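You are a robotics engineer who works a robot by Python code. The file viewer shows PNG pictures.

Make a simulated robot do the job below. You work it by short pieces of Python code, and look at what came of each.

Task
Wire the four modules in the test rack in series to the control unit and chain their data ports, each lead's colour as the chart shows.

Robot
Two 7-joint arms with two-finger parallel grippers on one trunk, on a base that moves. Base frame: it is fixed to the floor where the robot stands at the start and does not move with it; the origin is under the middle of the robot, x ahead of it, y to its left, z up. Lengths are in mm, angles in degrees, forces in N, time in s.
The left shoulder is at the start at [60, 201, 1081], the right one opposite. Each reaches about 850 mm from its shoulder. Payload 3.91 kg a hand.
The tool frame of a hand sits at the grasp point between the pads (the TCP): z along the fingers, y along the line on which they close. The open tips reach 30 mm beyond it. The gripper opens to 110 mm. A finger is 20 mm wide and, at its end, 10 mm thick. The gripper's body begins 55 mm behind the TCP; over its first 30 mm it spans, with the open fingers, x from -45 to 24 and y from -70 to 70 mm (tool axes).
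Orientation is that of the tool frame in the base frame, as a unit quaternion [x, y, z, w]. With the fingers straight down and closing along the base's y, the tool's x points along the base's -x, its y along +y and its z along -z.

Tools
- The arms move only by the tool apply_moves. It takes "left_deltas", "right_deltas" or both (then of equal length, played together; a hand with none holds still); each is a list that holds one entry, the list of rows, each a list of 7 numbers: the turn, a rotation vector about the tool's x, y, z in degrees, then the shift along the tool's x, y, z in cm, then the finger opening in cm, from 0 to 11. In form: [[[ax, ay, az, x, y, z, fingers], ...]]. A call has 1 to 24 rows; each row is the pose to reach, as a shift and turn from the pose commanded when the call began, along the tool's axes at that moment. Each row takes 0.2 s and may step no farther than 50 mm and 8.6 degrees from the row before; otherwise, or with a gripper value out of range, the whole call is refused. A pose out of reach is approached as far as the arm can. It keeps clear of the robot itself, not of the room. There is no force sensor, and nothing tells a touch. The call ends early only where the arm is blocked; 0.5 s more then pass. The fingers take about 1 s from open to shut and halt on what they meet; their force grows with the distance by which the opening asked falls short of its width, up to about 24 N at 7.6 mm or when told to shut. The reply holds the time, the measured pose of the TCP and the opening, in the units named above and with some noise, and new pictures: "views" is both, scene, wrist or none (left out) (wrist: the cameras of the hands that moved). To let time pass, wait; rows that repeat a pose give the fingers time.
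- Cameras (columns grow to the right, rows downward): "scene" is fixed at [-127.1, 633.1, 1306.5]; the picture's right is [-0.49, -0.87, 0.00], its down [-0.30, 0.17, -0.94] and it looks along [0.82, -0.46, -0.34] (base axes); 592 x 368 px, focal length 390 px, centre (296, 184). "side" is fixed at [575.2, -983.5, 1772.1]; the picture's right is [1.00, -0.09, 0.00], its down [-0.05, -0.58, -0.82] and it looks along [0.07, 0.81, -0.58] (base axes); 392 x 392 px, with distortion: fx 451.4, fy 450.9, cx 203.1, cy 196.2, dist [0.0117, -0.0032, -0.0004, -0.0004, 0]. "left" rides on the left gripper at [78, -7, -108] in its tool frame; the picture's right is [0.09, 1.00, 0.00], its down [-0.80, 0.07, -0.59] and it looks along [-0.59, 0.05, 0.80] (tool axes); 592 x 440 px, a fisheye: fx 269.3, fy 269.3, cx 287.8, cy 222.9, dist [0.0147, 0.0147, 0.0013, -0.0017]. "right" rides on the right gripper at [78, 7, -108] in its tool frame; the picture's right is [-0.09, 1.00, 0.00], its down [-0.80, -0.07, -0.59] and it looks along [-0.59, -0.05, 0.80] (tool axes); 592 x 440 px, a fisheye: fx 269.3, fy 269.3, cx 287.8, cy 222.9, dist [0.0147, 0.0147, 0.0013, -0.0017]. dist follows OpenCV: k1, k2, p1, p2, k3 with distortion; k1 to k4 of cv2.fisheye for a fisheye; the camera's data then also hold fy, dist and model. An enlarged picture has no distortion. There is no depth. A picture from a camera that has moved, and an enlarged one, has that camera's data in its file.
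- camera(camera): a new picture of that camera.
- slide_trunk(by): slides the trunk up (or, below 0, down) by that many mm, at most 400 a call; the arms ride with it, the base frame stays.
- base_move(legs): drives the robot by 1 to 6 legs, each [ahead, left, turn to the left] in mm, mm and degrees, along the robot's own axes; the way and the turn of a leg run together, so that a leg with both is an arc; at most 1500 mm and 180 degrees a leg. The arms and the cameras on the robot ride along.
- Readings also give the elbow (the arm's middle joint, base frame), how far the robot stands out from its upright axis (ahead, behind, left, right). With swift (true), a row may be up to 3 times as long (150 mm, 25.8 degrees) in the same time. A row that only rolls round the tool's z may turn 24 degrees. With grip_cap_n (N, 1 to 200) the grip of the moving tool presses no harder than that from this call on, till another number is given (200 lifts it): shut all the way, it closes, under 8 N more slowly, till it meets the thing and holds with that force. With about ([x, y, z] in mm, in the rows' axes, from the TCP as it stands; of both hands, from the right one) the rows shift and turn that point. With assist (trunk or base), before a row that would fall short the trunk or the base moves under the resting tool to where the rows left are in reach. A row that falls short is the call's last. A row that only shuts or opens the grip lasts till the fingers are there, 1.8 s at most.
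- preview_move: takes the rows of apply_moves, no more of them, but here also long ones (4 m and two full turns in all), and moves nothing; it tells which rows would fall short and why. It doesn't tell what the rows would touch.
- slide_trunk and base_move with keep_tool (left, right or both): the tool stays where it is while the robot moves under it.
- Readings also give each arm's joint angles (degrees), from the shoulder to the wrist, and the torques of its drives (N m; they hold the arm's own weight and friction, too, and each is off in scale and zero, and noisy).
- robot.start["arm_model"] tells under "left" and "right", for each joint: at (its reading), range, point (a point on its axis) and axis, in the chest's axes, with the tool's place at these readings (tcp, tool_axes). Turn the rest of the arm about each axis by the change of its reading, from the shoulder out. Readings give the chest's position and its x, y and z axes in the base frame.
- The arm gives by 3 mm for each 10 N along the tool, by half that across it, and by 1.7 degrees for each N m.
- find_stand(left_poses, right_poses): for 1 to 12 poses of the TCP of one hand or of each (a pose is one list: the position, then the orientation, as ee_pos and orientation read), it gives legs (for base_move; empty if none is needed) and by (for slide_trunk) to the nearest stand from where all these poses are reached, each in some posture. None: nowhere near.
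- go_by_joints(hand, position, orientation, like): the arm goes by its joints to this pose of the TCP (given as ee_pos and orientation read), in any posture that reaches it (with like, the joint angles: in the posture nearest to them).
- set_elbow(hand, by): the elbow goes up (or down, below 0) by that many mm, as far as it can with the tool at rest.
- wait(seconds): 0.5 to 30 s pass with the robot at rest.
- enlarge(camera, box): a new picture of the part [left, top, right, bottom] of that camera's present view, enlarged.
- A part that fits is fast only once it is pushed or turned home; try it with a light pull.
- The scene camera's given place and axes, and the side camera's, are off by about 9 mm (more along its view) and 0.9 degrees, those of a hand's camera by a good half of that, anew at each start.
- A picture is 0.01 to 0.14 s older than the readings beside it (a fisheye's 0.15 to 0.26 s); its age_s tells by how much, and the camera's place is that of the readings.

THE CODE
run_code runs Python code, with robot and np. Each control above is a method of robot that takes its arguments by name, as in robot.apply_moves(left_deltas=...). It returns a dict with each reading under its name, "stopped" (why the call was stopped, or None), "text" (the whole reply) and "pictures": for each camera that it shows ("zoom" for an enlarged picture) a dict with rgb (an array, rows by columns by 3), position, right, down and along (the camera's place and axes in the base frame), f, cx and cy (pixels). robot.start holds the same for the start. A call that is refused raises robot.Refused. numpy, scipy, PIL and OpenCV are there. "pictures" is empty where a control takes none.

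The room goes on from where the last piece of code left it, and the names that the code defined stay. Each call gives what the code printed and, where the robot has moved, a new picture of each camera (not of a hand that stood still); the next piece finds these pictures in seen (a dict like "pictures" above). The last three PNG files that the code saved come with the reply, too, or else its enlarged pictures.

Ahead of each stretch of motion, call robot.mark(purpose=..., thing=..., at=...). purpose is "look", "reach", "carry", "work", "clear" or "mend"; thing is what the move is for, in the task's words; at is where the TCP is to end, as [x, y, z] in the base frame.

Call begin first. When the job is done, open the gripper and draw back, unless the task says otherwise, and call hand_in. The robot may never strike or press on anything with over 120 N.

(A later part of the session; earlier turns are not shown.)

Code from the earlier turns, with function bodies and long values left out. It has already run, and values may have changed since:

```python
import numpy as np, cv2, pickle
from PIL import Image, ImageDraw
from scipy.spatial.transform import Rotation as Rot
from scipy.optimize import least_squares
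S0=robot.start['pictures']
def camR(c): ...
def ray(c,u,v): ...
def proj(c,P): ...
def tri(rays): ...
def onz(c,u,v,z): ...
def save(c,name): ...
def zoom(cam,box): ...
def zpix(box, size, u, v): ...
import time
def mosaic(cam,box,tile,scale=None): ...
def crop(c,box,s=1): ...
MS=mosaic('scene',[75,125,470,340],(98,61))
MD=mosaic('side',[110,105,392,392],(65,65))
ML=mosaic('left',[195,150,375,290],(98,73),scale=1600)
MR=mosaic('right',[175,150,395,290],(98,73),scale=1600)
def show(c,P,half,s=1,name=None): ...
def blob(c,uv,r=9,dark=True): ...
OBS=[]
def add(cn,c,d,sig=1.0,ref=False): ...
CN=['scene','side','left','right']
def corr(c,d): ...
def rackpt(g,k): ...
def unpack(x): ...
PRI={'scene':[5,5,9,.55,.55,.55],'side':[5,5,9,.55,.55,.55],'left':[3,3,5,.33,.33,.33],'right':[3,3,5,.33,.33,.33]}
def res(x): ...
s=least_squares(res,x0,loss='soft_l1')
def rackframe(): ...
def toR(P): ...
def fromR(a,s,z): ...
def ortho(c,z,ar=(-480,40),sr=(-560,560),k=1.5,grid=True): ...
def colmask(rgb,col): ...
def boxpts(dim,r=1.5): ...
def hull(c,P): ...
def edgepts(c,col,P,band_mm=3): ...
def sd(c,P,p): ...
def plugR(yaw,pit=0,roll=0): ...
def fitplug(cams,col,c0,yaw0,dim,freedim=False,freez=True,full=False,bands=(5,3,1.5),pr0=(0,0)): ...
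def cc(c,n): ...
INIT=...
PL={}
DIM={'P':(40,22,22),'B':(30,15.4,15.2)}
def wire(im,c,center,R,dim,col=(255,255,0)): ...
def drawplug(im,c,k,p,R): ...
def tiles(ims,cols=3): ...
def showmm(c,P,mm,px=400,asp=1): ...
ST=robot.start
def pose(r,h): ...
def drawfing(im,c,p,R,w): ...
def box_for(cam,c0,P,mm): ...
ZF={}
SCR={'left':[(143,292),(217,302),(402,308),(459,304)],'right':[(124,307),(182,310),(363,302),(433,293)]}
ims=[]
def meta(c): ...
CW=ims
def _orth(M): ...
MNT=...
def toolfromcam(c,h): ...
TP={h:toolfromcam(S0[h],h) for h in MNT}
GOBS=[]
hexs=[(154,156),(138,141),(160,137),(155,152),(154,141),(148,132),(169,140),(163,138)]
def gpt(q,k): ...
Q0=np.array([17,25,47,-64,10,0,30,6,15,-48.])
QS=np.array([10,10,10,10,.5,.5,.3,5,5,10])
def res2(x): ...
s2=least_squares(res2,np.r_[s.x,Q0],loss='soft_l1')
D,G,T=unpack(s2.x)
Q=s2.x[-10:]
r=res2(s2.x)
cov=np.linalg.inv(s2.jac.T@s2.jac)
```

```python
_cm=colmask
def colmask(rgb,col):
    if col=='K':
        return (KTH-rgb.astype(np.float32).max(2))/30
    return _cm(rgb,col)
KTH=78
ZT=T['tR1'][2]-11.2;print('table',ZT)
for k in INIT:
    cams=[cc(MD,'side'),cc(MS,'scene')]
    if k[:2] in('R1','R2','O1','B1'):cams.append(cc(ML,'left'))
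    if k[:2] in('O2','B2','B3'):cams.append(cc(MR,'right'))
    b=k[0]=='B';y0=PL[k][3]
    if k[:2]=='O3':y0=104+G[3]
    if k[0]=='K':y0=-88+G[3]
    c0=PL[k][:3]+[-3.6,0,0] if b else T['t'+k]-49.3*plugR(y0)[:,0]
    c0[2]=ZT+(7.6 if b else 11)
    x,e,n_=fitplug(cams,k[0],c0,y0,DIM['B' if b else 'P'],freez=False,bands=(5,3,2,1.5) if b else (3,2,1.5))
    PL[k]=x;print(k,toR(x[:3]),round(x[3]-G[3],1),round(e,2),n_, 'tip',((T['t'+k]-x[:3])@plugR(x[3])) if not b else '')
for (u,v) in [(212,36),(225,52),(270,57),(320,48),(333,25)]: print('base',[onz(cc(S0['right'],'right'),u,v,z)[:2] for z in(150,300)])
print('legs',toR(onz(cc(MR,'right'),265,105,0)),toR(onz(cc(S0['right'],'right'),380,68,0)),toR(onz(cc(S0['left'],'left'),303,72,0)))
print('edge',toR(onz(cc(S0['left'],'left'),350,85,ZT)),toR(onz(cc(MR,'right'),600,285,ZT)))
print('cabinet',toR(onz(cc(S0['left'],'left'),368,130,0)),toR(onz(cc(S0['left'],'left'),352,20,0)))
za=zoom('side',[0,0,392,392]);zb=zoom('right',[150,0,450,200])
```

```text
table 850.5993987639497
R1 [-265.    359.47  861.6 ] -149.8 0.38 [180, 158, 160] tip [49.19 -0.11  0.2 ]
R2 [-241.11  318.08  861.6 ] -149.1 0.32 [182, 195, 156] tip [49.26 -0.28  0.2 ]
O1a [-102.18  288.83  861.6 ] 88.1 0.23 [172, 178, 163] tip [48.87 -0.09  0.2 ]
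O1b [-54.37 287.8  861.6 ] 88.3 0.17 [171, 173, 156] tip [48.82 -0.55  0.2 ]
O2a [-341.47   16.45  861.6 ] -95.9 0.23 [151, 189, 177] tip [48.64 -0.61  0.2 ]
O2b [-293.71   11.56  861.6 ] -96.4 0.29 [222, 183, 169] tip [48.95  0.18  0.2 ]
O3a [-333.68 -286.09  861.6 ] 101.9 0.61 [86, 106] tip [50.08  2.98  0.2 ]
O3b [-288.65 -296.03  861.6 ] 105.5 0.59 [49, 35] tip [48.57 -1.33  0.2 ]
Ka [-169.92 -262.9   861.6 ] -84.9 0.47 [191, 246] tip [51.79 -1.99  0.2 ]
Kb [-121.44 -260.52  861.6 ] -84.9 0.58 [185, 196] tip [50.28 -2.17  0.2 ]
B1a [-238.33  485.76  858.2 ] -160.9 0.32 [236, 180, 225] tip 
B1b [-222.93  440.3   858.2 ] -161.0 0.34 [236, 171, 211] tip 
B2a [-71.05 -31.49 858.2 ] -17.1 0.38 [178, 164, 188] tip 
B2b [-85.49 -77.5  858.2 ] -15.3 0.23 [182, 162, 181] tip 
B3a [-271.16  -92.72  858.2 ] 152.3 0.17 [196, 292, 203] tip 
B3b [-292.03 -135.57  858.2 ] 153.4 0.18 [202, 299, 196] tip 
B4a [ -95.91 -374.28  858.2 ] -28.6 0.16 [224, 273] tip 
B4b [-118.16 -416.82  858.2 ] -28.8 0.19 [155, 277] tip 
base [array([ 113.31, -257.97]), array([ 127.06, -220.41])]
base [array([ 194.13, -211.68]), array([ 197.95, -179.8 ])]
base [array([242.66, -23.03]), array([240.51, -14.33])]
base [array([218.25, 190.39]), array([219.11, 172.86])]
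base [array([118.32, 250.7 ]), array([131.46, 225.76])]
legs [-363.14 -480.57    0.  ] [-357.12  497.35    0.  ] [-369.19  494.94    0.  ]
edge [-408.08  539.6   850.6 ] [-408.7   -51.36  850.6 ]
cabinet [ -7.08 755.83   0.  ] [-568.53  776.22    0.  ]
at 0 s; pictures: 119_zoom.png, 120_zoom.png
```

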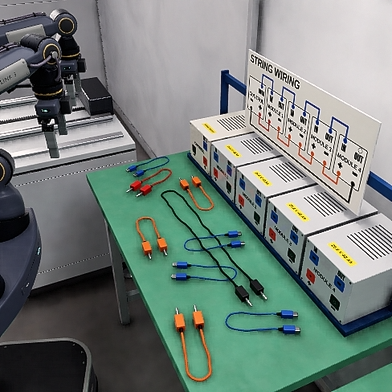

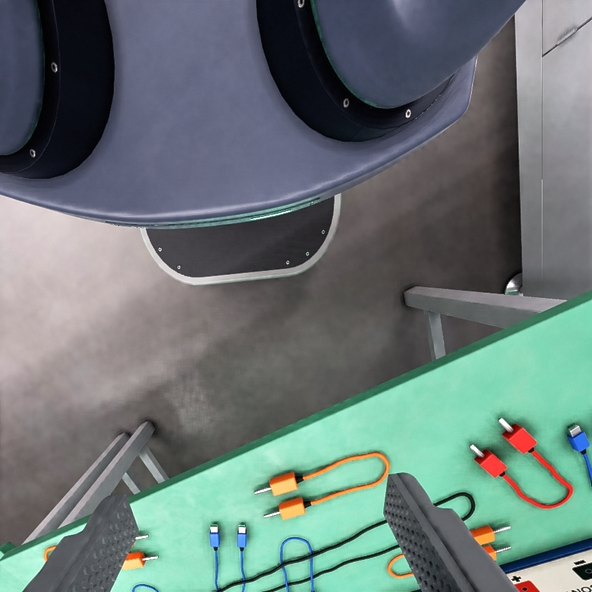

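```python
AM=ST['arm_model']
def fk(h,q,jac=False):
    m=AM[h];R=np.eye(3);t=np.zeros(3);ax=[];pt=[]
    for i in range(7):
        a=np.array(m['axis'][i]);a=a/np.linalg.norm(a);p=np.array(m['point'][i])
        ax.append(R@a);pt.append(R@p+t)
        Ri=Rot.from_rotvec(a*np.radians(q[i]-m['at'][i])).as_matrix()
        t=t+R@(p-Ri@p);R=R@Ri
    P=R@np.array(m['tcp'])+t;Rt=R@_orth(np.array(m['tool_axes']).T)
    if jac:
        ax=np.array(ax);pt=np.array(pt);J=np.vstack([np.cross(ax,P-pt).T,ax.T*200]);return P,Rt,J,pt
    return P,Rt
def ik(h,P,R,q0,it=60,qref=None):
    q=np.array(q0,float);rg=np.array(AM[h]['range']);mid=rg.mean(1);half=(rg[:,1]-rg[:,0])/2
    for i in range(it):
        p,r,J,pt=fk(h,q,True);e=np.r_[P-p,200*Rot.from_matrix(R@r.T).as_rotvec()]
        Jp=J.T@np.linalg.inv(J@J.T+100*np.eye(6));u=(q-mid)/half
        g=-0.15*u**5
        if qref is not None:g=g+0.1*np.radians(qref-q)
        dq=Jp@e+(np.eye(7)-np.linalg.pinv(J)@J)@g
        dq*=min(1,0.25/(np.abs(dq).max()+1e-9));q=np.clip(q+np.degrees(dq),rg[:,0],rg[:,1])
        if np.abs(dq).max()<2e-3:break
    p,r,J,pt=fk(h,q,True);err=np.linalg.norm(np.r_[P-p,200*Rot.from_matrix(R@r.T).as_rotvec()])
    return q,err,float(np.min(np.minimum(q-rg[:,0],rg[:,1]-q))),pt[3]
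def toolR(yaw,p):  # plug direction yaw (base frame), pitch p: fingers lean toward the plug's tip
    return plugR(yaw)@Rot.from_euler('y',-p,degrees=True).as_matrix()@np.diag([-1,1,-1.])
PP,PB=28,8
def grasp_from_plug(c,yaw,kind,p=None,back=None):
    p=(PB if kind=='B' else PP) if p is None else p
    R=toolR(yaw,p);d=plugR(yaw)[:,0]
    back=(1 if kind=='B' else 2) if back is None else back
    H=7.6 if kind=='B' else 11
    pr=np.radians(p);low=(c[2]-H)+2.0   # lowest fingertip corner
    tipz=low+10*np.sin(pr);zc=30-(c[2]-tipz)/np.cos(pr) # tool z at the plug's axis
    return c-d*back-R[:,2]*zc,R
def sock(k):return rackpt(G,k)
def ins_pose(k):
    kind='B' if k[1] in'IOD' else 'P';n,l=rackframe()
    return grasp_from_plug(sock(k)-n*(15 if kind=='B' else 20),G[3],kind)
def tochest(P,R,st):
    Rb=plugR(st[2]+G[3]);o=fromR(st[0],st[1],st[3]);return Rb.T@(P-o),Rb.T@R
def path_ik(h,poses,st,q0):
    out=[];q=q0;Pp,Rp=fk(h,q)
    for nm,(P,R),yawdir in poses:
        P,R=tochest(P,R,st);rv=Rot.from_matrix(R@Rp.T).as_rotvec();n=int(max(np.linalg.norm(P-Pp)/80,np.degrees(np.linalg.norm(rv))/25))+1;mm=1e9;me=0
        for i in range(1,n+1):
            q,e,m,el=ik(h,Pp+(P-Pp)*i/n,Rot.from_rotvec(rv*i/n).as_matrix()@Rp,q,it=15);mm=min(mm,m);me=max(me,e)
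        out.append((nm,round(me,1),round(mm),q.round().astype(int),el.round()));Pp,Rp=P,R
    return out
def pk(k):return (k,grasp_from_plug(PL[k][:3],PL[k][3],k[0] if k[0]=='B' else 'P'),0)
def sk(k):return (k,ins_pose(k),0)
Lseq=[pk('O1a'),sk('2+'),sk('1-'),pk('R2'),sk('1+'),pk('R1'),sk('0+'),pk('Ka'),sk('0-'),pk('B2a'),sk('1O'),pk('B1b'),sk('1I'),pk('B1a'),sk('0D')]
Rseq=[pk('Kb'),sk('4-'),pk('O3b'),sk('4+'),pk('O3a'),sk('3-'),pk('O2b'),sk('3+'),pk('O2a'),sk('2-'),pk('B3a'),sk('2O'),pk('B4b'),sk('4I')]
for st in[(-700,0,0,1080)]:
    for h,sq in(('left',Lseq),('right',Rseq)):
        for o in path_ik(h,sq,st,np.array(AM[h]['at'])):print(h,*o)
```

```text
left O1a 0.0 31 [ -9  60 -13  69 -43  61 115] [349. 215. 174.]
left 2+ 0.0 59 [-12  59   8  70 -54  40  49] [341. 202. 187.]
left 1- 0.0 62 [ -2  53   9  75 -53  36  41] [328. 260. 196.]
left R2 0.0 23 [  45   61   50   73  -48   92 -137] [268. 453.  84.]
left 1+ 0.0 30 [  5  49   4  76 -39  31  21] [311. 299. 203.]
left R1 0.0 23 [  51   58   50   74  -49   92 -142] [242. 470.  91.]
left 0+ 0.0 28 [ 18  48  11  71 -36  34   7] [296. 352. 187.]
left Ka 0.0 35 [-20  83  36  53 -42  48 -32] [374. 105.  80.]
left 0- 0.0 45 [ 30  50  18  61 -31  40  -9] [283. 398. 158.]
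left B2a 0.0 46 [-16  72  12  53 -36  59  21] [368. 150. 129.]
left 1O 0.0 39 [ -6  61  10  41 -31  76  16] [354. 225. 164.]
left B1b 0.0 15 [  54   53   49   75  -58   77 -157] [217. 476. 116.]
left 1I 0.0 38 [  6  58  18  42 -37  77   9] [345. 288. 158.]
left B1a 0.0 10 [  60   55   54   72  -62   80 -162] [196. 492. 102.]
left 0D 0.0 32 [ 13  59  19  35 -36  79  -1] [340. 322. 143.]
right Kb 0.0 25 [-29  66 -44  76 -11  50  98] [ 329. -108.  180.]
right 4- 0.0 59 [ 26  49  10  61 -22  38 -14] [ 289. -384.  168.]
right O3b 0.0 54 [  57   45   45   97  -30   61 -106] [ 188. -474.  154.]
right 4+ 0.0 59 [ 13  47   1  71 -25  31   1] [ 301. -332.  197.]
right O3a 0.0 44 [  64   41   47  108  -30   54 -103] [ 154. -477.  173.]
right 3- 0.0 47 [ -1  49  -6  76 -26  29  13] [ 313. -274.  212.]
right O2b 0.0 40 [-69  78 -48  84  15  66 125] [176.  64. 172.]
right 3+ 0.0 44 [-18  54 -18  75 -18  28  20] [ 318. -190.  216.]
right O2a 0.0 40 [-78  78 -50  92  21  64 123] [128.  77. 177.]
right 2- 0.0 42 [-30  61 -24  69 -11  31  25] [ 315. -119.  205.]
right B3a 0.0 50 [   7   49   26  102  -44   54 -105] [ 312. -306.  198.]
right 2O 0.0 30 [-19  69  -5  32 -17  78  19] [ 357. -149.  151.]
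right B4b 0.0 48 [ 14  49 -12  70 -14  47  15] [ 307. -335.  187.]
right 4I 0.0 33 [  6  58  -3  35 -16  77  -7] [ 343. -293.  158.]
at 0 s; pictures: none, as the robot has not moved
```

```python
d=fromR(-685,0,0)[:2];th=np.radians(G[3])
v=Rot.from_euler('z',-th/2).apply([*d,0])[:2]*(th/2)/np.sin(th/2)
robot.mark(purpose='reach',thing='orange lead',at=[float(x) for x in grasp_from_plug(PL['O1a'][:3],PL['O1a'][3],'P')[0]])
r=robot.base_move(legs=[[float(v[0]),float(v[1]),float(G[3])]]);LAST=r
print(r['text']);print(toR([*r['robot x, y, heading'][:2],0]))
for h in MNT:
    c=robot.camera(camera=h)['pictures'][h];print(h,toolfromcam(c,h)[0],pose(r,h)[0])
```

```text
t: 1.9
left_ee_pos: [311.3, 417.5, 1229.6]
left_orientation: [-0.171, 0.985, -0.001, -0.001]
left_width: 110.0
left_joint angles: [13.6, -10.4, -5.4, 86.4, -20.0, 96.8, -22.6]
left_joint torques: [-1.68, -4.62, 2.78, -6.26, -0.08, 0.02, -0.04]
left_elbow: [80.0, 209.4, 1397.1]
right_ee_pos: [457.1, 63.0, 1262.5]
right_orientation: [-0.17, 0.985, -0.001, 0.0]
right_width: 109.8
right_joint angles: [-67.0, 22.0, -16.7, 74.6, -6.5, 99.9, 50.4]
right_joint torques: [-2.8, -9.28, 0.85, -7.83, 0.07, 0.05, 0.02]
right_elbow: [351.0, -227.2, 1415.6]
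trunk travel left (down, up): [-525.0, 65.0]
robot x, y, heading: [183.2, -76.7, 19.6]
stands out: [360.0, 287.0, 492.0, 292.0]
chest position: [182.6, -73.8, 1080.0]
chest axes: [[0.942, 0.3357, -0.0012], [-0.3357, 0.942, -0.0008], [0.0008, 0.0012, 1.0]]
[-681.96   -2.97    0.  ]
left [ 310.16  417.81 1228.88] [ 311.3  417.5 1229.6]
right [ 457.3    62.32 1264.2 ] [ 457.1   63.  1262.5]
at 2 s; pictures: scene, right, left, side
```

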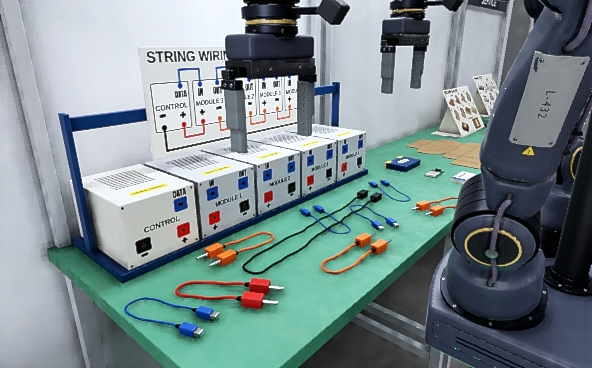

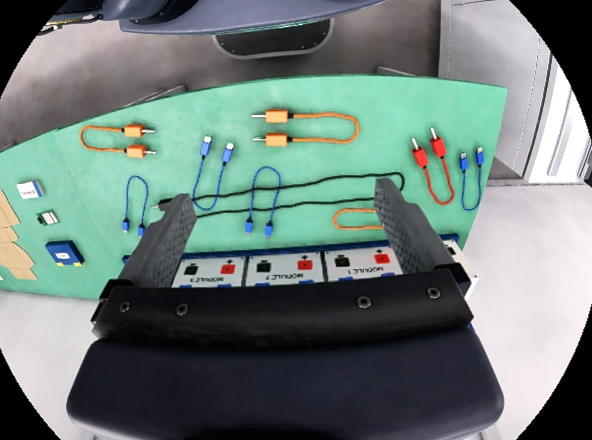

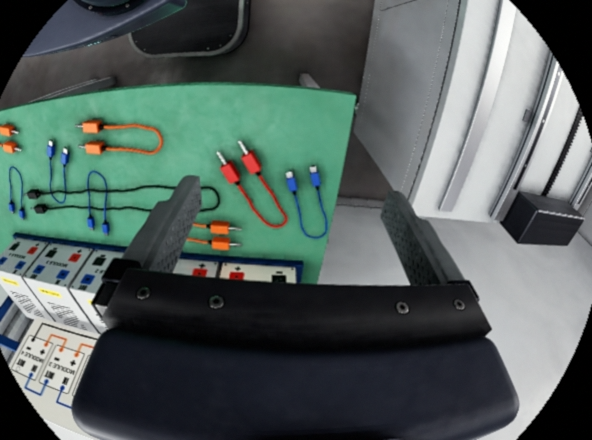

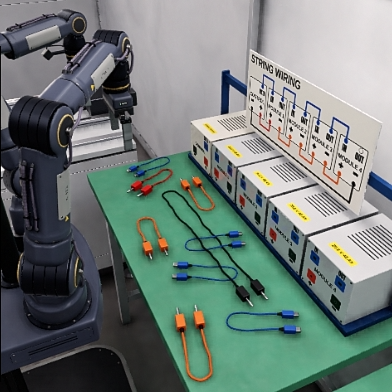

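```python
def rectify(c,P,half=12,k=8):
    n,l=rackframe();t=(np.arange(int(2*half*k)+1)/k-half);U,V=np.meshgrid(t,t)
    W=P-U[...,None]*l-V[...,None]*np.array([0,0,1.])
    uv=proj(c,W.reshape(-1,3)).reshape(*U.shape,2).astype(np.float32)
    return cv2.remap(c['rgb'],uv[...,0],uv[...,1],cv2.INTER_LINEAR)
def templ(key,k=8):
    t=key[1:];h=8.5 if t in('I','O','D') else 5.2;a=np.arange(-int(h*k),int(h*k)+1)/k;U,V=np.meshgrid(a,a);r=np.hypot(U,V)
    sm=lambda d:np.clip(0.5+d*2.5,0,1)
    if len(t)==2:return sm(r-2.9).astype(np.float32)
    if t in'IOD':
        d=np.maximum(np.abs(U)-HW,np.abs(V)-HH);return sm(d)[10:-10].astype(np.float32)
    if t=='+':return sm(r-3.5).astype(np.float32)
    return np.exp(-((r-3.9)/.5)**2).astype(np.float32)
HW,HH=6.7,4.7
def findfeat(c,key,half=13,k=8):
    P=rackpt(G,key);im=rectify(c,P,half,k);g=im.max(2).astype(np.float32)
    tp=templ(key,k);m=cv2.matchTemplate(g,tp,cv2.TM_CCOEFF_NORMED);_,sc_,_,(x,y)=cv2.minMaxLoc(m)
    if not(0<x<m.shape[1]-1 and 0<y<m.shape[0]-1):return None,0,im
    f=lambda a,b,c_:0.5*(a-c_)/(a-2*b+c_)
    du=(x+f(*m[y,x-1:x+2])+tp.shape[1]//2)/k-half;dv=(y+f(*m[y-1:y+2,x])+tp.shape[0]//2)/k-half
    n,l=rackframe();im=im.copy();cv2.drawMarker(im,(int((du+half)*k),int((dv+half)*k)),(255,255,0),0,10)
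    return proj(c,P-du*l-np.array([0,0,dv]))[0],sc_,im
KEYS=[f'{i}{t}' for i in range(5) for t in(['+','-','D'] if i==0 else['+','-','I','O'])+['TL','TR','BL','BR']]
def free_of_hand(h,c,P):
    p,R=toolfromcam(c,h);o=MNT[h][0];d=R.T@(P-p)-o
    return np.degrees(np.arctan2(-d[0],d[2]))<47.5
def harvest(h,keys=None,maxang=58,thr=.8):
    c0=robot.camera(camera=h)['pictures'][h];cz=[];out=[];ims=[]
    for key in keys or KEYS:
        P=rackpt(G,key);d=P-c0['position'];d/=np.linalg.norm(d)
        if h in MNT and(np.degrees(np.arccos(d@c0['along']))>maxang or not free_of_hand(h,c0,P)):continue
        if d@rackframe()[0]<0.25:continue
        z=None
        for q in cz:
            uv=proj(cc(q,h),[P+e for e in(np.array([0,0,14]),np.array([0,0,-14]),14*rackframe()[1],-14*rackframe()[1])])
            if(uv>2).all() and(uv<np.array(q['rgb'].shape[1::-1])-2).all():z=q
        if z is None:
            try:z=zoom(h,box_for(h,cc(c0,h),P,40))
            except Exception as e:continue
            cz.append(z)
        uv,sc_,im=findfeat(cc(z,h),key)
        if sc_>thr:
            k=z['f']/((P-z['position'])@z['along']);out.append((key,meta(z),uv,k));cv2.putText(im,f'{key} {sc_:.2f}',(2,14),0,.5,(255,255,0),1);ims.append(im)
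    return c0,out,ims
FR=[] # hand-camera frames: (hand, cam, reading pose, features)
ims=[]
for h in MNT:
    c0,o,im=harvest(h);FR.append((h,meta(c0),pose(LAST,h),o));ims+=im
Image.fromarray(tiles([cv2.resize(i,(140,140),interpolation=cv2.INTER_AREA) for i in ims],9)).save('a.png')
```

```text
at 2 s; pictures: a.png
```

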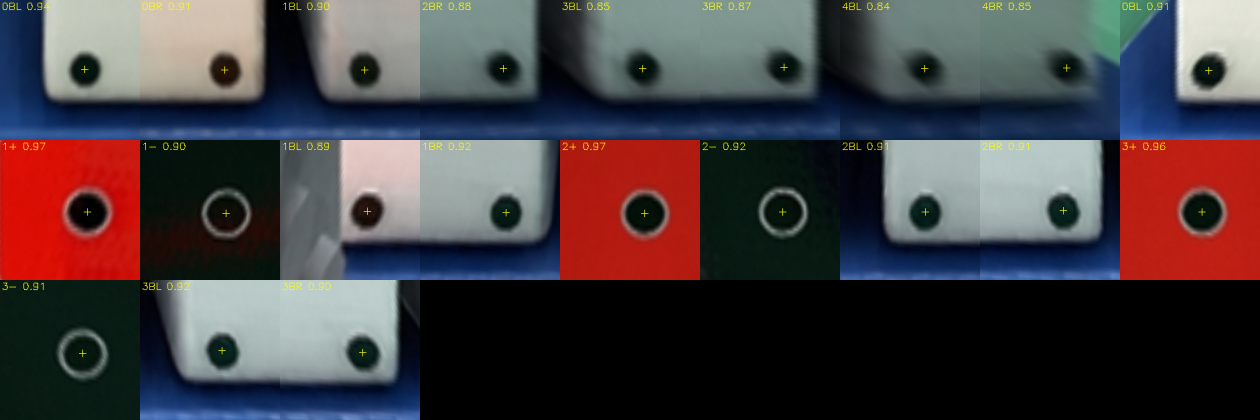

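```python
OBS=[o for o in OBS if o[2][0]=='t' or o[0] in MNT];ims=[]
for cn,M in(('side',MD),('scene',MS)):
    for key in KEYS:
        uv,sc_,im=findfeat(cc(M,cn),key)
        if sc_>.7:OBS.append((cn,meta(M),key,uv,.6))
        if key in('1I','4O','0D','2-'):ims.append(im)
print(len(OBS));Image.fromarray(tiles(ims,8)).save('a.png')
# frames 0,1 are the start poses
FR=[('left',meta(S0['left']),pose(ST,'left'),[]),('right',meta(S0['right']),pose(ST,'right'),[])]+FR
_rp=rackpt
def rackpt(g,k):
    P=_rp(g,k)
    if len(k)==3:P=P-SCP*np.array([np.cos(np.radians(g[3])),np.sin(np.radians(g[3])),0])
    return P
SCP=0.5
def camfromtool(c,h,p,R):
    e=dict(c);e['position']=p+R@MNT[h][0];e['right'],e['down'],e['along']=(R@MNT[h][1]).T;return e
def frpose(f,d):
    p,R=toolfromcam(f[1],f[0]);return p+d[:3],Rot.from_rotvec(np.radians(d[3:])).as_matrix()@R
SIGC=np.array([.7,.7,.7,.06,.06,.06]);SIGR=np.array([.8,.8,.8,.12,.12,.12])
NX=len(s2.x)
def res3(x):
    global SCP
    D,g,T=unpack(x);q=x[NX-10:NX];SCP=x[NX];F=x[NX+1:].reshape(-1,6);r=[]
    tp=[frpose(f,d) for f,d in zip(FR,F)];i0={'left':0,'right':1}
    cams={}
    def getc(cn,c,fi):
        if (cn,fi) not in cams:
            b=camfromtool(c,cn,*tp[fi]) if cn in MNT else c
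            cams[cn,fi]=corr(b,D[cn])
        e=dict(cams[cn,fi]);e['f'],e['cx'],e['cy']=c['f'],c['cx'],c['cy'];return e
    for cn,c,k,uv,s in OBS:
        P=T[k] if k[0]=='t' else rackpt(g,k)
        r+=list((proj(getc(cn,c,i0.get(cn)),P)[0]-uv)/s)
    for cn,c,tp_,k,uv,s in GOBS:
        h='left' if tp_ is TP['left'] else 'right';p,R=tp[i0[h]]
        r+=list((proj(getc(cn,c,i0.get(cn)),p+R@gpt(q,k))[0]-uv)/s)
    for fi,f in enumerate(FR):
        for key,c,uv,k in f[3]: r+=list((proj(getc(f[0],c,fi),rackpt(g,key))[0]-uv)/max(.7,k*.15))
    for fi,f in enumerate(FR):
        r+=list(F[fi]/SIGC)+list(np.r_[tp[fi][0]-f[2][0],np.degrees(Rot.from_matrix(tp[fi][1]@f[2][1].T).as_rotvec())]/SIGR)
    for n in CN:r+=list(D[n]/np.array(PRI[n]))
    r+=list((q-Q0)/QS)+[(g[4]-190)/.1,(g[5]-50)/.1,(g[6]-65)/.1,SCP-.5]
    return np.array(r)
XB=np.r_[s2.x,.5]
def bundle(verbose=True):
    global XB,D,G,T,Q,FD,SCP
    x0=np.r_[XB,np.zeros(NX+1+6*len(FR)-len(XB))]
    s=least_squares(res3,x0,loss='soft_l1',max_nfev=15);XB=s.x;D,G,T=unpack(XB);Q=XB[NX-10:NX];SCP=XB[NX];FD=XB[NX+1:].reshape(-1,6)
    if verbose:
        print(D,G,Q,SCP,'table',T['tR1'][2]-11.2,FD,sep='\n');print('rms',np.sqrt((s.fun**2).mean()))
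        cov=np.linalg.inv(s.jac.T@s.jac);print(np.sqrt(np.diag(cov))[:35])
t=time.time();bundle();print(time.time()-t)
```

```text
125
{'scene': array([  4.87,  -5.86, -15.61,   0.69,  -0.64,   0.15]), 'side': array([ 1.18, -1.8 , -4.3 ,  0.38, -0.12, -0.04]), 'left': array([-4.84, -3.59,  0.37, -0.01,  0.2 ,  0.23]), 'right': array([ 2.31, -4.05, -1.81,  0.28,  0.37, -0.04])}
[823.95 156.98 914.55  19.88 189.99  49.99  65.01  81.99  96.95 -37.08]
[ 23.55  25.32  46.13 -64.61   9.48   1.11  29.99   5.6   16.06 -48.8 ]
-0.02577643868880177
table
849.8864487219432
[[ 1.47 -1.05 -0.83 -0.04  0.01 -0.04]
 [-0.06  0.   -0.5  -0.04 -0.02 -0.03]
 [-0.04  0.46  0.29  0.04  0.04  0.01]
 [-1.19  0.79  0.02  0.07  0.    0.03]]
rms 0.489770756204417
[0.93 0.85 0.84 0.04 0.06 0.04 1.42 1.14 1.09 0.03 0.06 0.05 0.12 0.3  0.95 0.08 0.05 0.04 0.12 0.3  0.95 0.08 0.06 0.04 0.71 0.65 1.09 0.06 0.09 0.05 0.08
 0.07 0.12 0.11 1.07]
13.434361934661865
at 2 s; pictures: a.png
```

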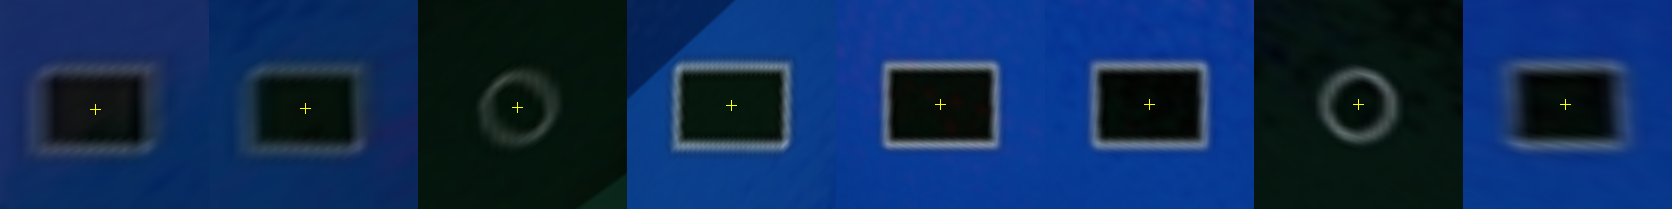

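```python
ZT=T['tR1'][2]-11.2
def refit(k,cams=None):
    b=k[0]=='B';c0=PL[k][:3].copy();c0[2]=ZT+(7.6 if b else 11)
    if cams is None:
        cams=[cc(MD,'side'),cc(MS,'scene')]
    x,e,n_=fitplug(cams,k[0],c0,PL[k][3],DIM['B' if b else 'P'],freez=False,bands=(3,2,1.5));PL[k]=x;return x,e,n_
for k in PL:
    if k[0]=='K' or k[:2]=='O3':
        y0=(104 if k[0]=='O' else -88)+G[3];PL[k][:3]=T['t'+k]-49.3*plugR(y0)[:,0];PL[k][3]=y0;PL[k][2]=ZT+11
    else: refit(k)
# state vector: a,s,z (rack coords), yaw (rel. rack), pitch, roll, opening
def Rv(v): return plugR(v[3]+G[3])@Rot.from_euler('x',v[5],degrees=True).as_matrix()@Rot.from_euler('y',-v[4],degrees=True).as_matrix()@np.diag([-1,1,-1.])
def Pv(v): return fromR(*v[:3])
def tov(P,R,w,yawref=0):
    M=plugR(G[3]).T@R@np.diag([-1,1,-1.]);y,ro,p=Rot.from_matrix(M).as_euler('ZXY',degrees=True)
    y=(y-yawref+180)%360-180+yawref
    return np.r_[toR(P),y,-p,ro,w]
CUR={h:tov(*frpose(FR[2+i],FD[2+i]),110) for i,h in enumerate(MNT)}
def smoothpath(v0,wps,blend=40,step=44,ang=8.0,ease=True,n=None):
    V=np.array([v0]+[np.array(w,float) for w in wps]);W=np.array([1,1,1,step/ang,step/ang,step/ang,0.2])
    pts=[V[0]]
    for i in range(1,len(V)-1):
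        a,b,c=V[i-1],V[i],V[i+1];la=np.linalg.norm((b-a)*W);lc=np.linalg.norm((c-b)*W)
        bl=blend[i-1] if hasattr(blend,'__len__') else blend
        p0=b+(a-b)*min(.5,bl/max(la,1e-6));p2=b+(c-b)*min(.5,bl/max(lc,1e-6))
        for t in np.linspace(0,1,12):pts.append((1-t)**2*p0+2*t*(1-t)*b+t*t*p2)
    pts.append(V[-1]);pts=np.array(pts);d=np.diff(pts,axis=0)
    ds=np.maximum(np.maximum(np.linalg.norm(d[:,:3],axis=1)/step,np.linalg.norm(d[:,3:6],axis=1)/ang),np.abs(d[:,6])/25)+1e-9
    S=np.r_[0,np.cumsum(ds)]
    def prof(n):
        w=np.ones(n)
        if ease and n>=4:w[0]=.55;w[-1]=.3;w[-2]=.7
        elif ease and n>=2:w[-1]=.5
        return w
    if n is None:
        n=1
        while prof(n).sum()<S[-1]:n+=1
    w=prof(n);u=np.cumsum(w)/w.sum()*S[-1]
    return np.array([np.interp(u,S,pts[:,j]) for j in range(7)]).T
def rows_from(v0,path):
    P0,R0=Pv(v0),Rv(v0)
    return [[*map(float,np.degrees(Rot.from_matrix(R0.T@Rv(v)).as_rotvec())),*map(float,R0.T@(Pv(v)-P0)/10),float(np.clip(v[6]/10,0,11))] for v in path]
def brief(r,hs):
    for h in hs:
        v=tov(*pose(r,h),r[h+'_width'],CUR[h][3]);print(h,'read',v,'diff',(v-CUR[h])[:6],'q',np.round(r[h+'_joint angles']).astype(int),'elbow',toR(r[h+'_elbow']).round())
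    if r['stopped']:print('STOPPED',r['stopped'],r['text'])
    ex=[l_ for l_ in r['text'].split('\n') if not l_.startswith(('t:','left_','right_','trunk','robot x','stands','chest'))]
    if ex:print(ex)
def run(paths,preview=False,**kw):
    global LAST
    n=max(len(p) for p in paths.values());paths={h:np.vstack([p]+[p[-1:]]*(n-len(p))) for h,p in paths.items()}
    if preview:
        idx=np.unique(np.linspace(0,n-1,min(n,24)).round().astype(int))
        r=robot.preview_move(**{h+'_deltas':[rows_from(CUR[h],p[idx])] for h,p in paths.items()});print(n,'rows:',r['text']);return r
    nc=(n+23)//24;cuts=np.linspace(0,n,nc+1).round().astype(int)
    for a,b in zip(cuts[:-1],cuts[1:]):
        r=robot.apply_moves(**{h+'_deltas':[rows_from(CUR[h],p[a:b])] for h,p in paths.items()},**kw);LAST=r
        for h,p in paths.items():CUR[h]=p[b-1].copy()
        if r['stopped']:break
    brief(r,paths);return r
def go(h,wps,preview=False,kw={},**k):return run({h:smoothpath(CUR[h],wps,**k)},preview,**kw)
def graspv(k,w=None,yawref=0,**kw):
    kind='B' if k[0]=='B' else 'P';P,R=grasp_from_plug(PL[k][:3],PL[k][3],kind,**kw);return tov(P,R,w or(32 if kind=='B' else 38),yawref)
def dv(v,a=0,s=0,z=0,yaw=0,p=0,ro=0,w=None):
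    u=np.array(v,float)+[a,s,z,yaw,p,ro,0]
    if w is not None:u[6]=w
    return u
def mark(purpose,thing,v):robot.mark(purpose=purpose,thing=thing,at=[round(float(x),1) for x in Pv(v)])
print(CUR);g=graspv('O1a');print(g)
pl=smoothpath(CUR['left'],[dv(g,a=-50,z=130,yaw=-5),dv(g,z=50)],blend=80)
pr=smoothpath(CUR['right'],[[-450,-230,1130,0,0,0,110]],n=len(pl))
run({'left':pl,'right':pr},preview=True);
```

```text
{'left': array([-394.36,  420.45, 1229.17,   -0.19,   -0.1 ,   -0.11,  110.  ]), 'right': array([-377.84,   36.81, 1264.21,   -0.13,   -0.14,   -0.1 ,  110.  ])}
[-102.5   274.96  883.07   88.08   28.      0.     38.  ]
15 rows: every row is in reach
at 2 s; pictures: scene, side
```

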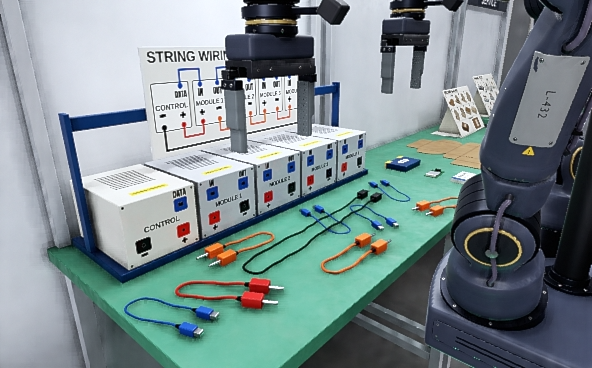

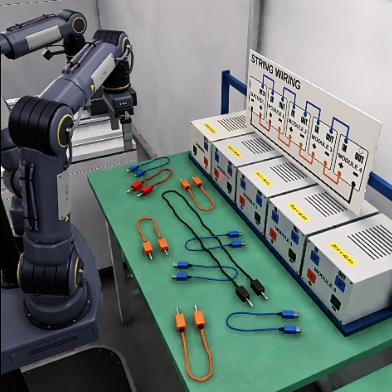

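```python
pr=smoothpath(CUR['right'],[[-410,-230,1130,0,0,0,110]],n=len(pl))
mark('reach','orange lead',g)
r=run({'left':pl,'right':pr})
```

```text
left read [-103.28  273.86  934.7    87.88   28.21    0.24   38.1 ] diff [-0.78 -1.1   1.63 -0.2   0.21  0.24] q [ -5  52  -2  75 -52  68 119] elbow [-359.  253. 1288.]
right read [-410.71 -228.75 1128.6    -0.3    -0.      0.    109.8 ] diff [-0.71  1.25 -1.4  -0.3  -0.    0.  ] q [-54 -16 -30 119 -26  85  30] elbow [-683. -383. 1360.]
["left joints allow a turn about the tool's z of: [300.0, -110.0]", "right joints allow a turn about the tool's z of: [150.0, -240.0]"]
at 6 s; pictures: scene, right, left, side
```

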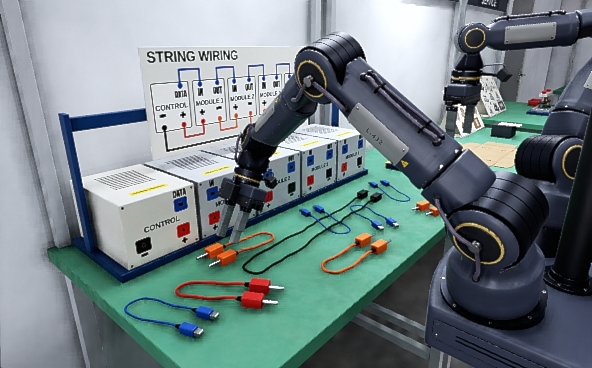

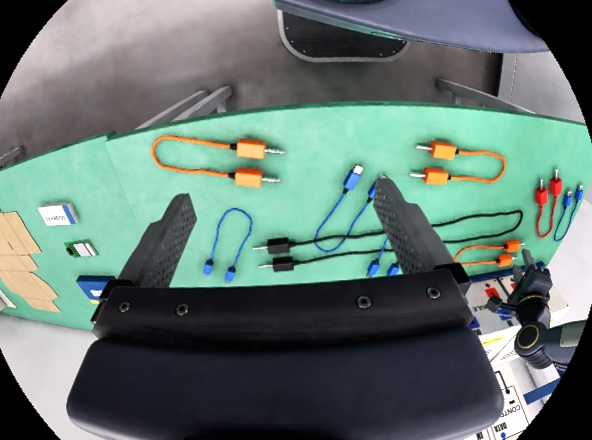

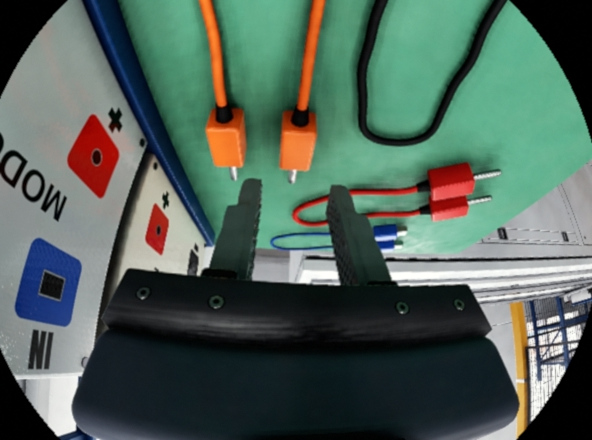

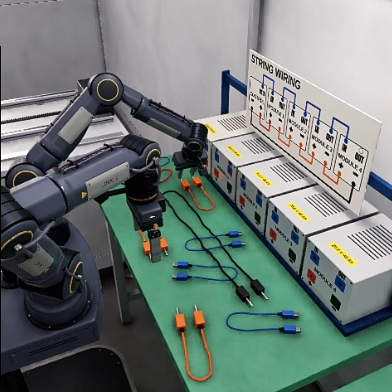

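```python
def toolest(h,c=None):
    c=c or robot.camera(camera=h)['pictures'][h]
    p1,R1=toolfromcam(c,h);p2,R2=pose(LAST,h)
    p=(p1+p2+1.0*Pv(CUR[h]))/3;R=Rot.from_matrix([R1,R1,R2,Rv(CUR[h])]).mean().as_matrix()
    return p,R,c
def hcam(h,z,p,R): return cc(camfromtool(z,h,p,R),h)
def hzoom(h,P,mm,p,R,c0): return hcam(h,zoom(h,box_for(h,hcam(h,c0,p,R),P,mm)),p,R)
def fzoom(cam,P,mm=0): return cc(zoom(cam,box_for(cam,cc(S0[cam],cam),P,mm)),cam)
p,R,c0=toolest('left');print(tov(*toolfromcam(c0,'left'),38)-CUR['left'],tov(p,R,38)-CUR['left'])
ims=[]
for k in('O1a','O1b'):
    z=hzoom('left',PL[k][:3],75,p,R,c0)
    x,e,n_=fitplug([z],'O',PL[k][:3],PL[k][3],DIM['P']);print(k,toR(x[:3])-toR(PL[k][:3]),x[3]-PL[k][3],e)
    x,e,n_=fitplug([z],'O',PL[k][:3],PL[k][3],DIM['P'],freez=False);print(k,toR(x[:3])-toR(PL[k][:3]),x[3]-PL[k][3],e)
    im=z['rgb'].copy();drawplug(im,z,k,PL[k][:3],plugR(PL[k][3]));drawfing(im,z,p,R,38);ims.append(im)
z=fzoom('scene',p);im=z['rgb'].copy();drawfing(im,z,p,R,38);ims.append(im)
Image.fromarray(tiles(ims)).save('a.png')
for h in MNT:
    c0,o,im=harvest(h,maxang=62);print(h,[q[0] for q in o]);FR.append((h,meta(c0),pose(LAST,h),o))
bundle()
```

```text
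[-1.45 -1.79  2.05 -0.23  0.21  0.14  0.  ] [-0.74 -0.96  1.23 -0.16  0.16  0.13  0.  ]
O1a [-1.38  3.41 -0.14] 0.8218072512529631 0.07170244434504107
O1a [-1.37  3.22  0.  ] 0.8258248607876908 0.06130943711180682
O1b [-0.67  4.33 -0.64] 0.47962490974802563 0.08041810478191595
O1b [-0.89  3.58  0.  ] 0.283583803501017 0.05144751693481994
left ['0+', '0BR', '1+', '1BL']
right []
{'scene': array([  5.57,  -6.97, -16.73,   0.71,  -0.65,   0.17]), 'side': array([ 1.11, -3.14, -4.85,  0.39, -0.15, -0.03]), 'left': array([-4.77, -3.5 , -1.32, -0.04,  0.18,  0.23]), 'right': array([ 2.23, -3.98, -3.51,  0.24,  0.38, -0.04])}
[822.9  156.94 916.63  19.89 189.95  49.98  64.98  81.96  96.87 -37.1 ]
[ 24.31  25.38  46.25 -65.96   9.58   1.68  29.95   5.68  15.58 -50.24]
-0.0762264791766779
table
851.8766598675651
[[ 1.14 -1.14 -0.56 -0.04  0.01 -0.03]
 [-0.41 -0.11 -0.28 -0.04 -0.02 -0.04]
 [-0.22  0.73  0.36  0.04  0.04  0.02]
 [-1.5   0.81  0.16  0.06 -0.    0.04]
 [ 0.74  0.16 -0.76 -0.01  0.04 -0.  ]
 [-0.44  0.59 -0.27  0.01 -0.01 -0.01]]
rms 0.5179394169509007
[0.87 0.76 0.67 0.03 0.06 0.04 1.45 0.99 1.14 0.03 0.05 0.05 0.12 0.28 0.68 0.06 0.05 0.04 0.12 0.28 0.69 0.07 0.06 0.04 0.54 0.62 0.73 0.06 0.1  0.05 0.08
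 0.07 0.11 0.1  0.76]
at 6 s; pictures: a.png
```

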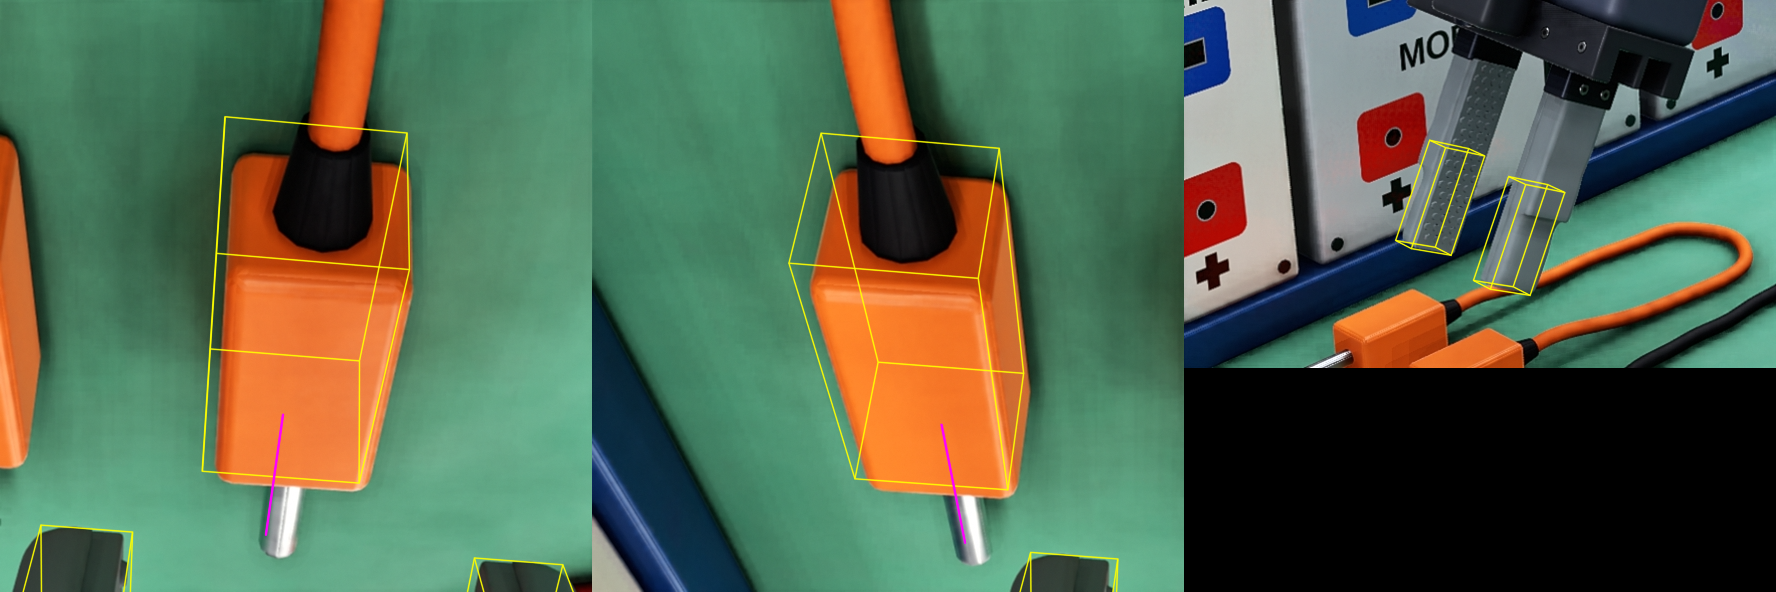

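```python
GO2=[] # cam, meta, frame index, gripper feature or tip name, uv, sigma
def raw(z,cam): e=meta(z);e.update({k:S0[cam][k] for k in('position','right','down','along')});return e
zs=raw(z,'scene')
for k,uv in[(('m',-1,1,38),(399,90)),(('m',1,1,38),(421,95)),(('sb',2),(361,32)),(('sb',3),(397,47))]:GO2.append(('scene',zs,4,k,np.array(uv,float),1.))
_gpt=gpt
def gpt(q,k):
    if k[0]=='sb':return _gpt(q,('s',k[1]))*[-1,1,1]
    return _gpt(q,k)
_res3=res3
def res3(x):
    r=list(_res3(x));D,g,T=unpack(x);q=x[NX-10:NX];F=x[NX+1:].reshape(-1,6)
    for cn,c,fi,k,uv,s in GO2:
        p,R=frpose(FR[fi],F[fi]);b=corr(camfromtool(c,cn,p,R) if cn in MNT else c,D[cn])
        r+=list((proj(b,T[k] if isinstance(k,str) else p+R@gpt(q,k))[0]-uv)/s)
    return np.array(r)
print(res3(XB)[-8:])
bundle();print(res3(XB)[-8:])
ZT=T['tR1'][2]-11.2
p,R=frpose(FR[4],FD[4]);print(tov(p,R,38)-CUR['left'])
c0=robot.camera(camera='left')['pictures']['left']
for k in('O1a','O1b'):
    refit(k);z=hzoom('left',PL[k][:3],75,p,R,c0)
    x,e,n_=fitplug([z],'O',PL[k][:3],PL[k][3],DIM['P']);print(k,toR(x[:3])-toR(PL[k][:3]),x[3]-PL[k][3],e)
    x,e,n_=fitplug([z],'O',PL[k][:3],PL[k][3],DIM['P'],freez=False);print(k,toR(x[:3])-toR(PL[k][:3]),x[3]-PL[k][3],e)
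    print(fitplug([z,cc(MD,'side'),cc(MS,'scene')],'O',PL[k][:3],PL[k][3],DIM['P'],freedim=True))
z=fzoom('scene',p);z=showmm(z,p+R@[0,0,-10],130,900);im=z['rgb'].copy();drawfing(im,z,p,R,38);Image.fromarray(im).save('a.png')
```

```text
[-3.25 -1.84 -3.49 -1.29 -4.06 -1.07 -2.98 -1.62]
{'scene': array([  4.94,  -6.56, -16.43,   0.7 ,  -0.64,   0.15]), 'side': array([ 1.01, -2.47, -4.16,  0.4 , -0.15, -0.06]), 'left': array([-4.87, -3.4 , -0.64,  0.  ,  0.2 ,  0.22]), 'right': array([ 2.3 , -3.87, -2.83,  0.28,  0.38, -0.05])}
[823.05 157.34 915.81  19.9  189.96  49.98  64.98  81.96  96.87 -37.11]
[ 23.65  25.48  46.41 -65.28   9.54   1.45  29.89   5.68  16.35 -49.52]
-0.07678305609666213
table
851.0928022981178
[[ 1.15 -0.94 -0.53 -0.03  0.01 -0.02]
 [-0.33 -0.04 -0.16 -0.04 -0.02 -0.02]
 [-0.31  0.95  0.4   0.04  0.04  0.02]
 [-1.45  0.99  0.15  0.07 -0.    0.04]
 [ 0.91 -0.29 -1.23  0.01  0.01 -0.01]
 [-0.44  0.59 -0.27  0.01 -0.01 -0.01]]
rms 0.5264768292375893
[0.84 0.75 0.67 0.03 0.06 0.04 1.41 0.94 1.08 0.03 0.05 0.05 0.1  0.28 0.66 0.06 0.05 0.04 0.11 0.29 0.67 0.07 0.06 0.04 0.55 0.59 0.73 0.06 0.1  0.05 0.08
 0.07 0.11 0.1  0.76]
[-0.28 -0.53 -0.56  0.01 -0.86 -0.    0.37 -0.43]
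[ 0.12 -2.97  0.83 -0.26  0.22  0.15  0.  ]
O1a [-0.6   0.75 -1.05] 0.795315849062689 0.08296498018223583
O1a [-0.53 -0.6   0.  ] 0.8099010733951957 0.0782042812675817
(array([628.71, 394.  , 862.02, 108.46,   0.  ,   0.  ,  39.77,  21.87,  21.38]), 0.22489072445438865, [156, 171, 177])
O1b [ 0.09  1.41 -1.52] 0.44129100211748096 0.07447337215831862
O1b [-0.43 -0.38  0.  ] -0.05079904543504199 0.13482493557508868
(array([674.11, 409.44, 861.88, 108.42,   0.  ,   0.  ,  39.6 ,  21.98,  21.6 ]), 0.19664806879498395, [153, 170, 173])
at 6 s; pictures: a.png
```

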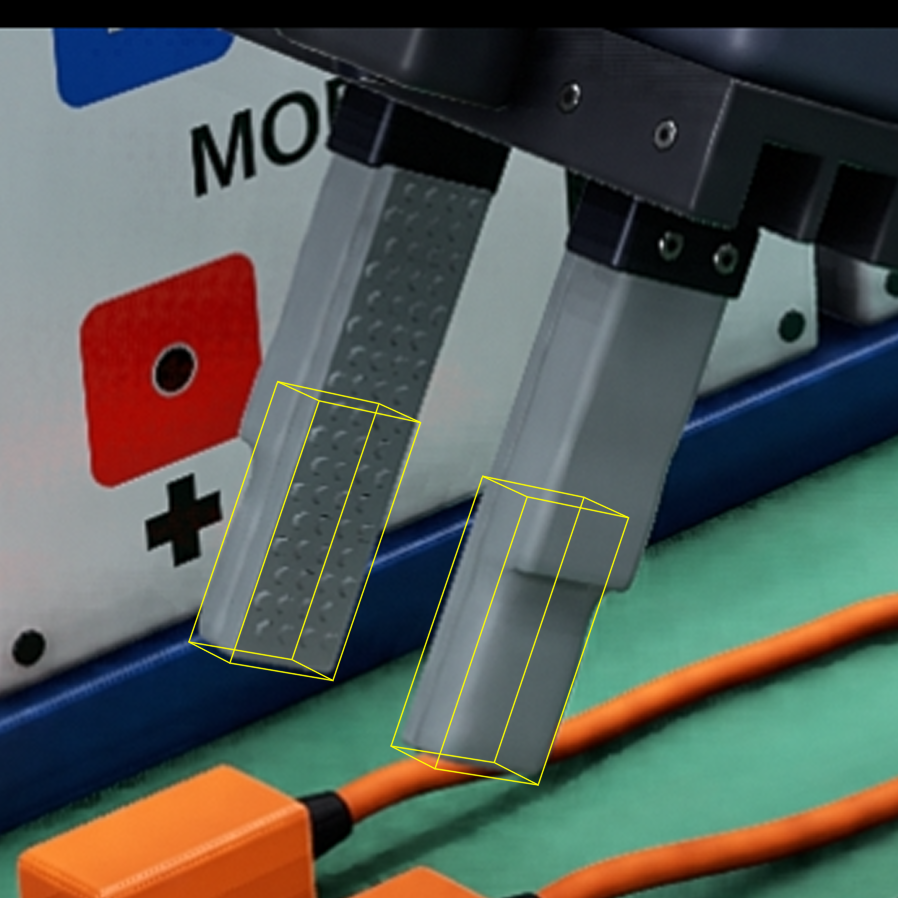

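```python
ZT=850.7
CUR['left']=tov(p,R,38);CUR['right']=tov(*frpose(FR[5],FD[5]),110)
for k in PL:
    if k[0]=='K' or k[:2]=='O3':
        y0=(104 if k[0]=='O' else -88)+G[3];PL[k][:3]=T['t'+k]-49.3*plugR(y0)[:,0];PL[k][3]=y0;PL[k][2]=ZT+11
    else: refit(k)
z=hzoom('left',PL['O1a'][:3],75,p,R,c0);PL['O1a']=fitplug([z],'O',PL['O1a'][:3],PL['O1a'][3],DIM['P'],freez=False)[0]
g=graspv('O1a');print(g)
def grip(h,g,via=[],**k):
    pa=smoothpath(CUR[h],via+[g],**k);return np.vstack([pa,[dv(g,w=0)]])
r=run({'left':grip('left',g,step=25)})
```

```text
[-102.73  274.72  883.88   88.8    28.      0.     38.  ]
left read [-103.51  276.51  883.4    89.07   27.96    0.06   20.9 ] diff [-0.78  1.79 -0.48  0.26 -0.04  0.06] q [ -3  57  -2  75 -54  63 122] elbow [-339.  251. 1259.]
["left joints allow a turn about the tool's z of: [300.0, -110.0]"]
at 8 s; pictures: scene, left, side, 155_zoom.png
```

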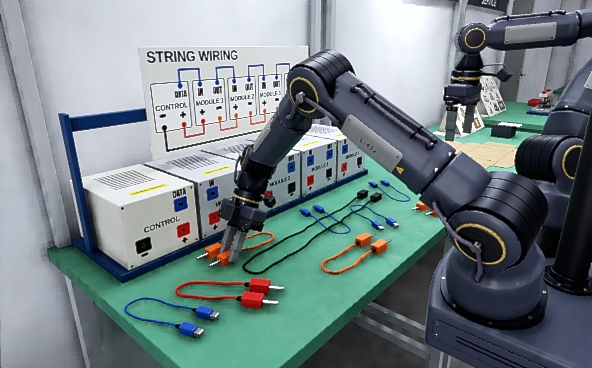

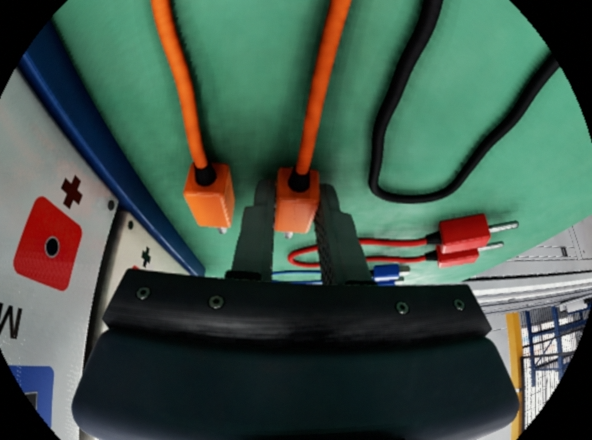

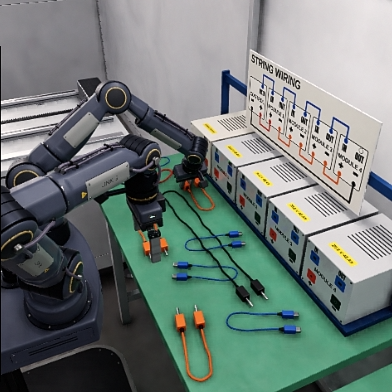

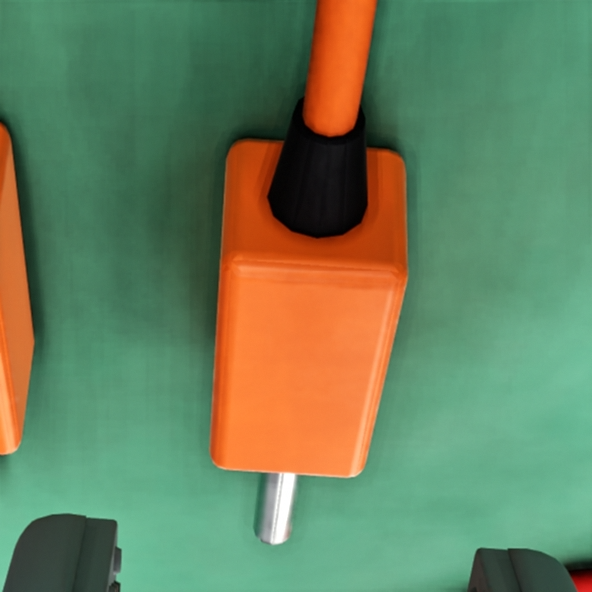

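```python
def toolcam(h,z):  # camera expressed in the tool frame
    return cc(camfromtool(z,h,np.zeros(3),np.eye(3)),h)
mark('carry','orange lead',[-30,50,938,0,28,0,0])
r=go('left',[dv(g,z=45,a=-8,w=0),[-262,70,935,15,28,0,0]],blend=35)
def look(cams=('scene','side'),P=None,mm=420,name='a.png'):
    ims=[zoom(c,box_for(c,cc(S0[c],c),P,mm*(1.3 if c=='scene' else 1)))['rgb'] for c in cams]
    Image.fromarray(tiles(ims,len(ims))).save(name)
look(P=fromR(-150,170,890))
```

```text
left read [-260.86   71.    933.1    15.11   28.12   -0.13   20.9 ] diff [ 1.14  1.   -1.9   0.11  0.12 -0.13] q [-22  37  10 123 -83  42 115] elbow [-434.  222. 1359.]
["left joints allow a turn about the tool's z of: [280.0, -60.0]"]
at 11 s; pictures: scene, left, side, a.png
```

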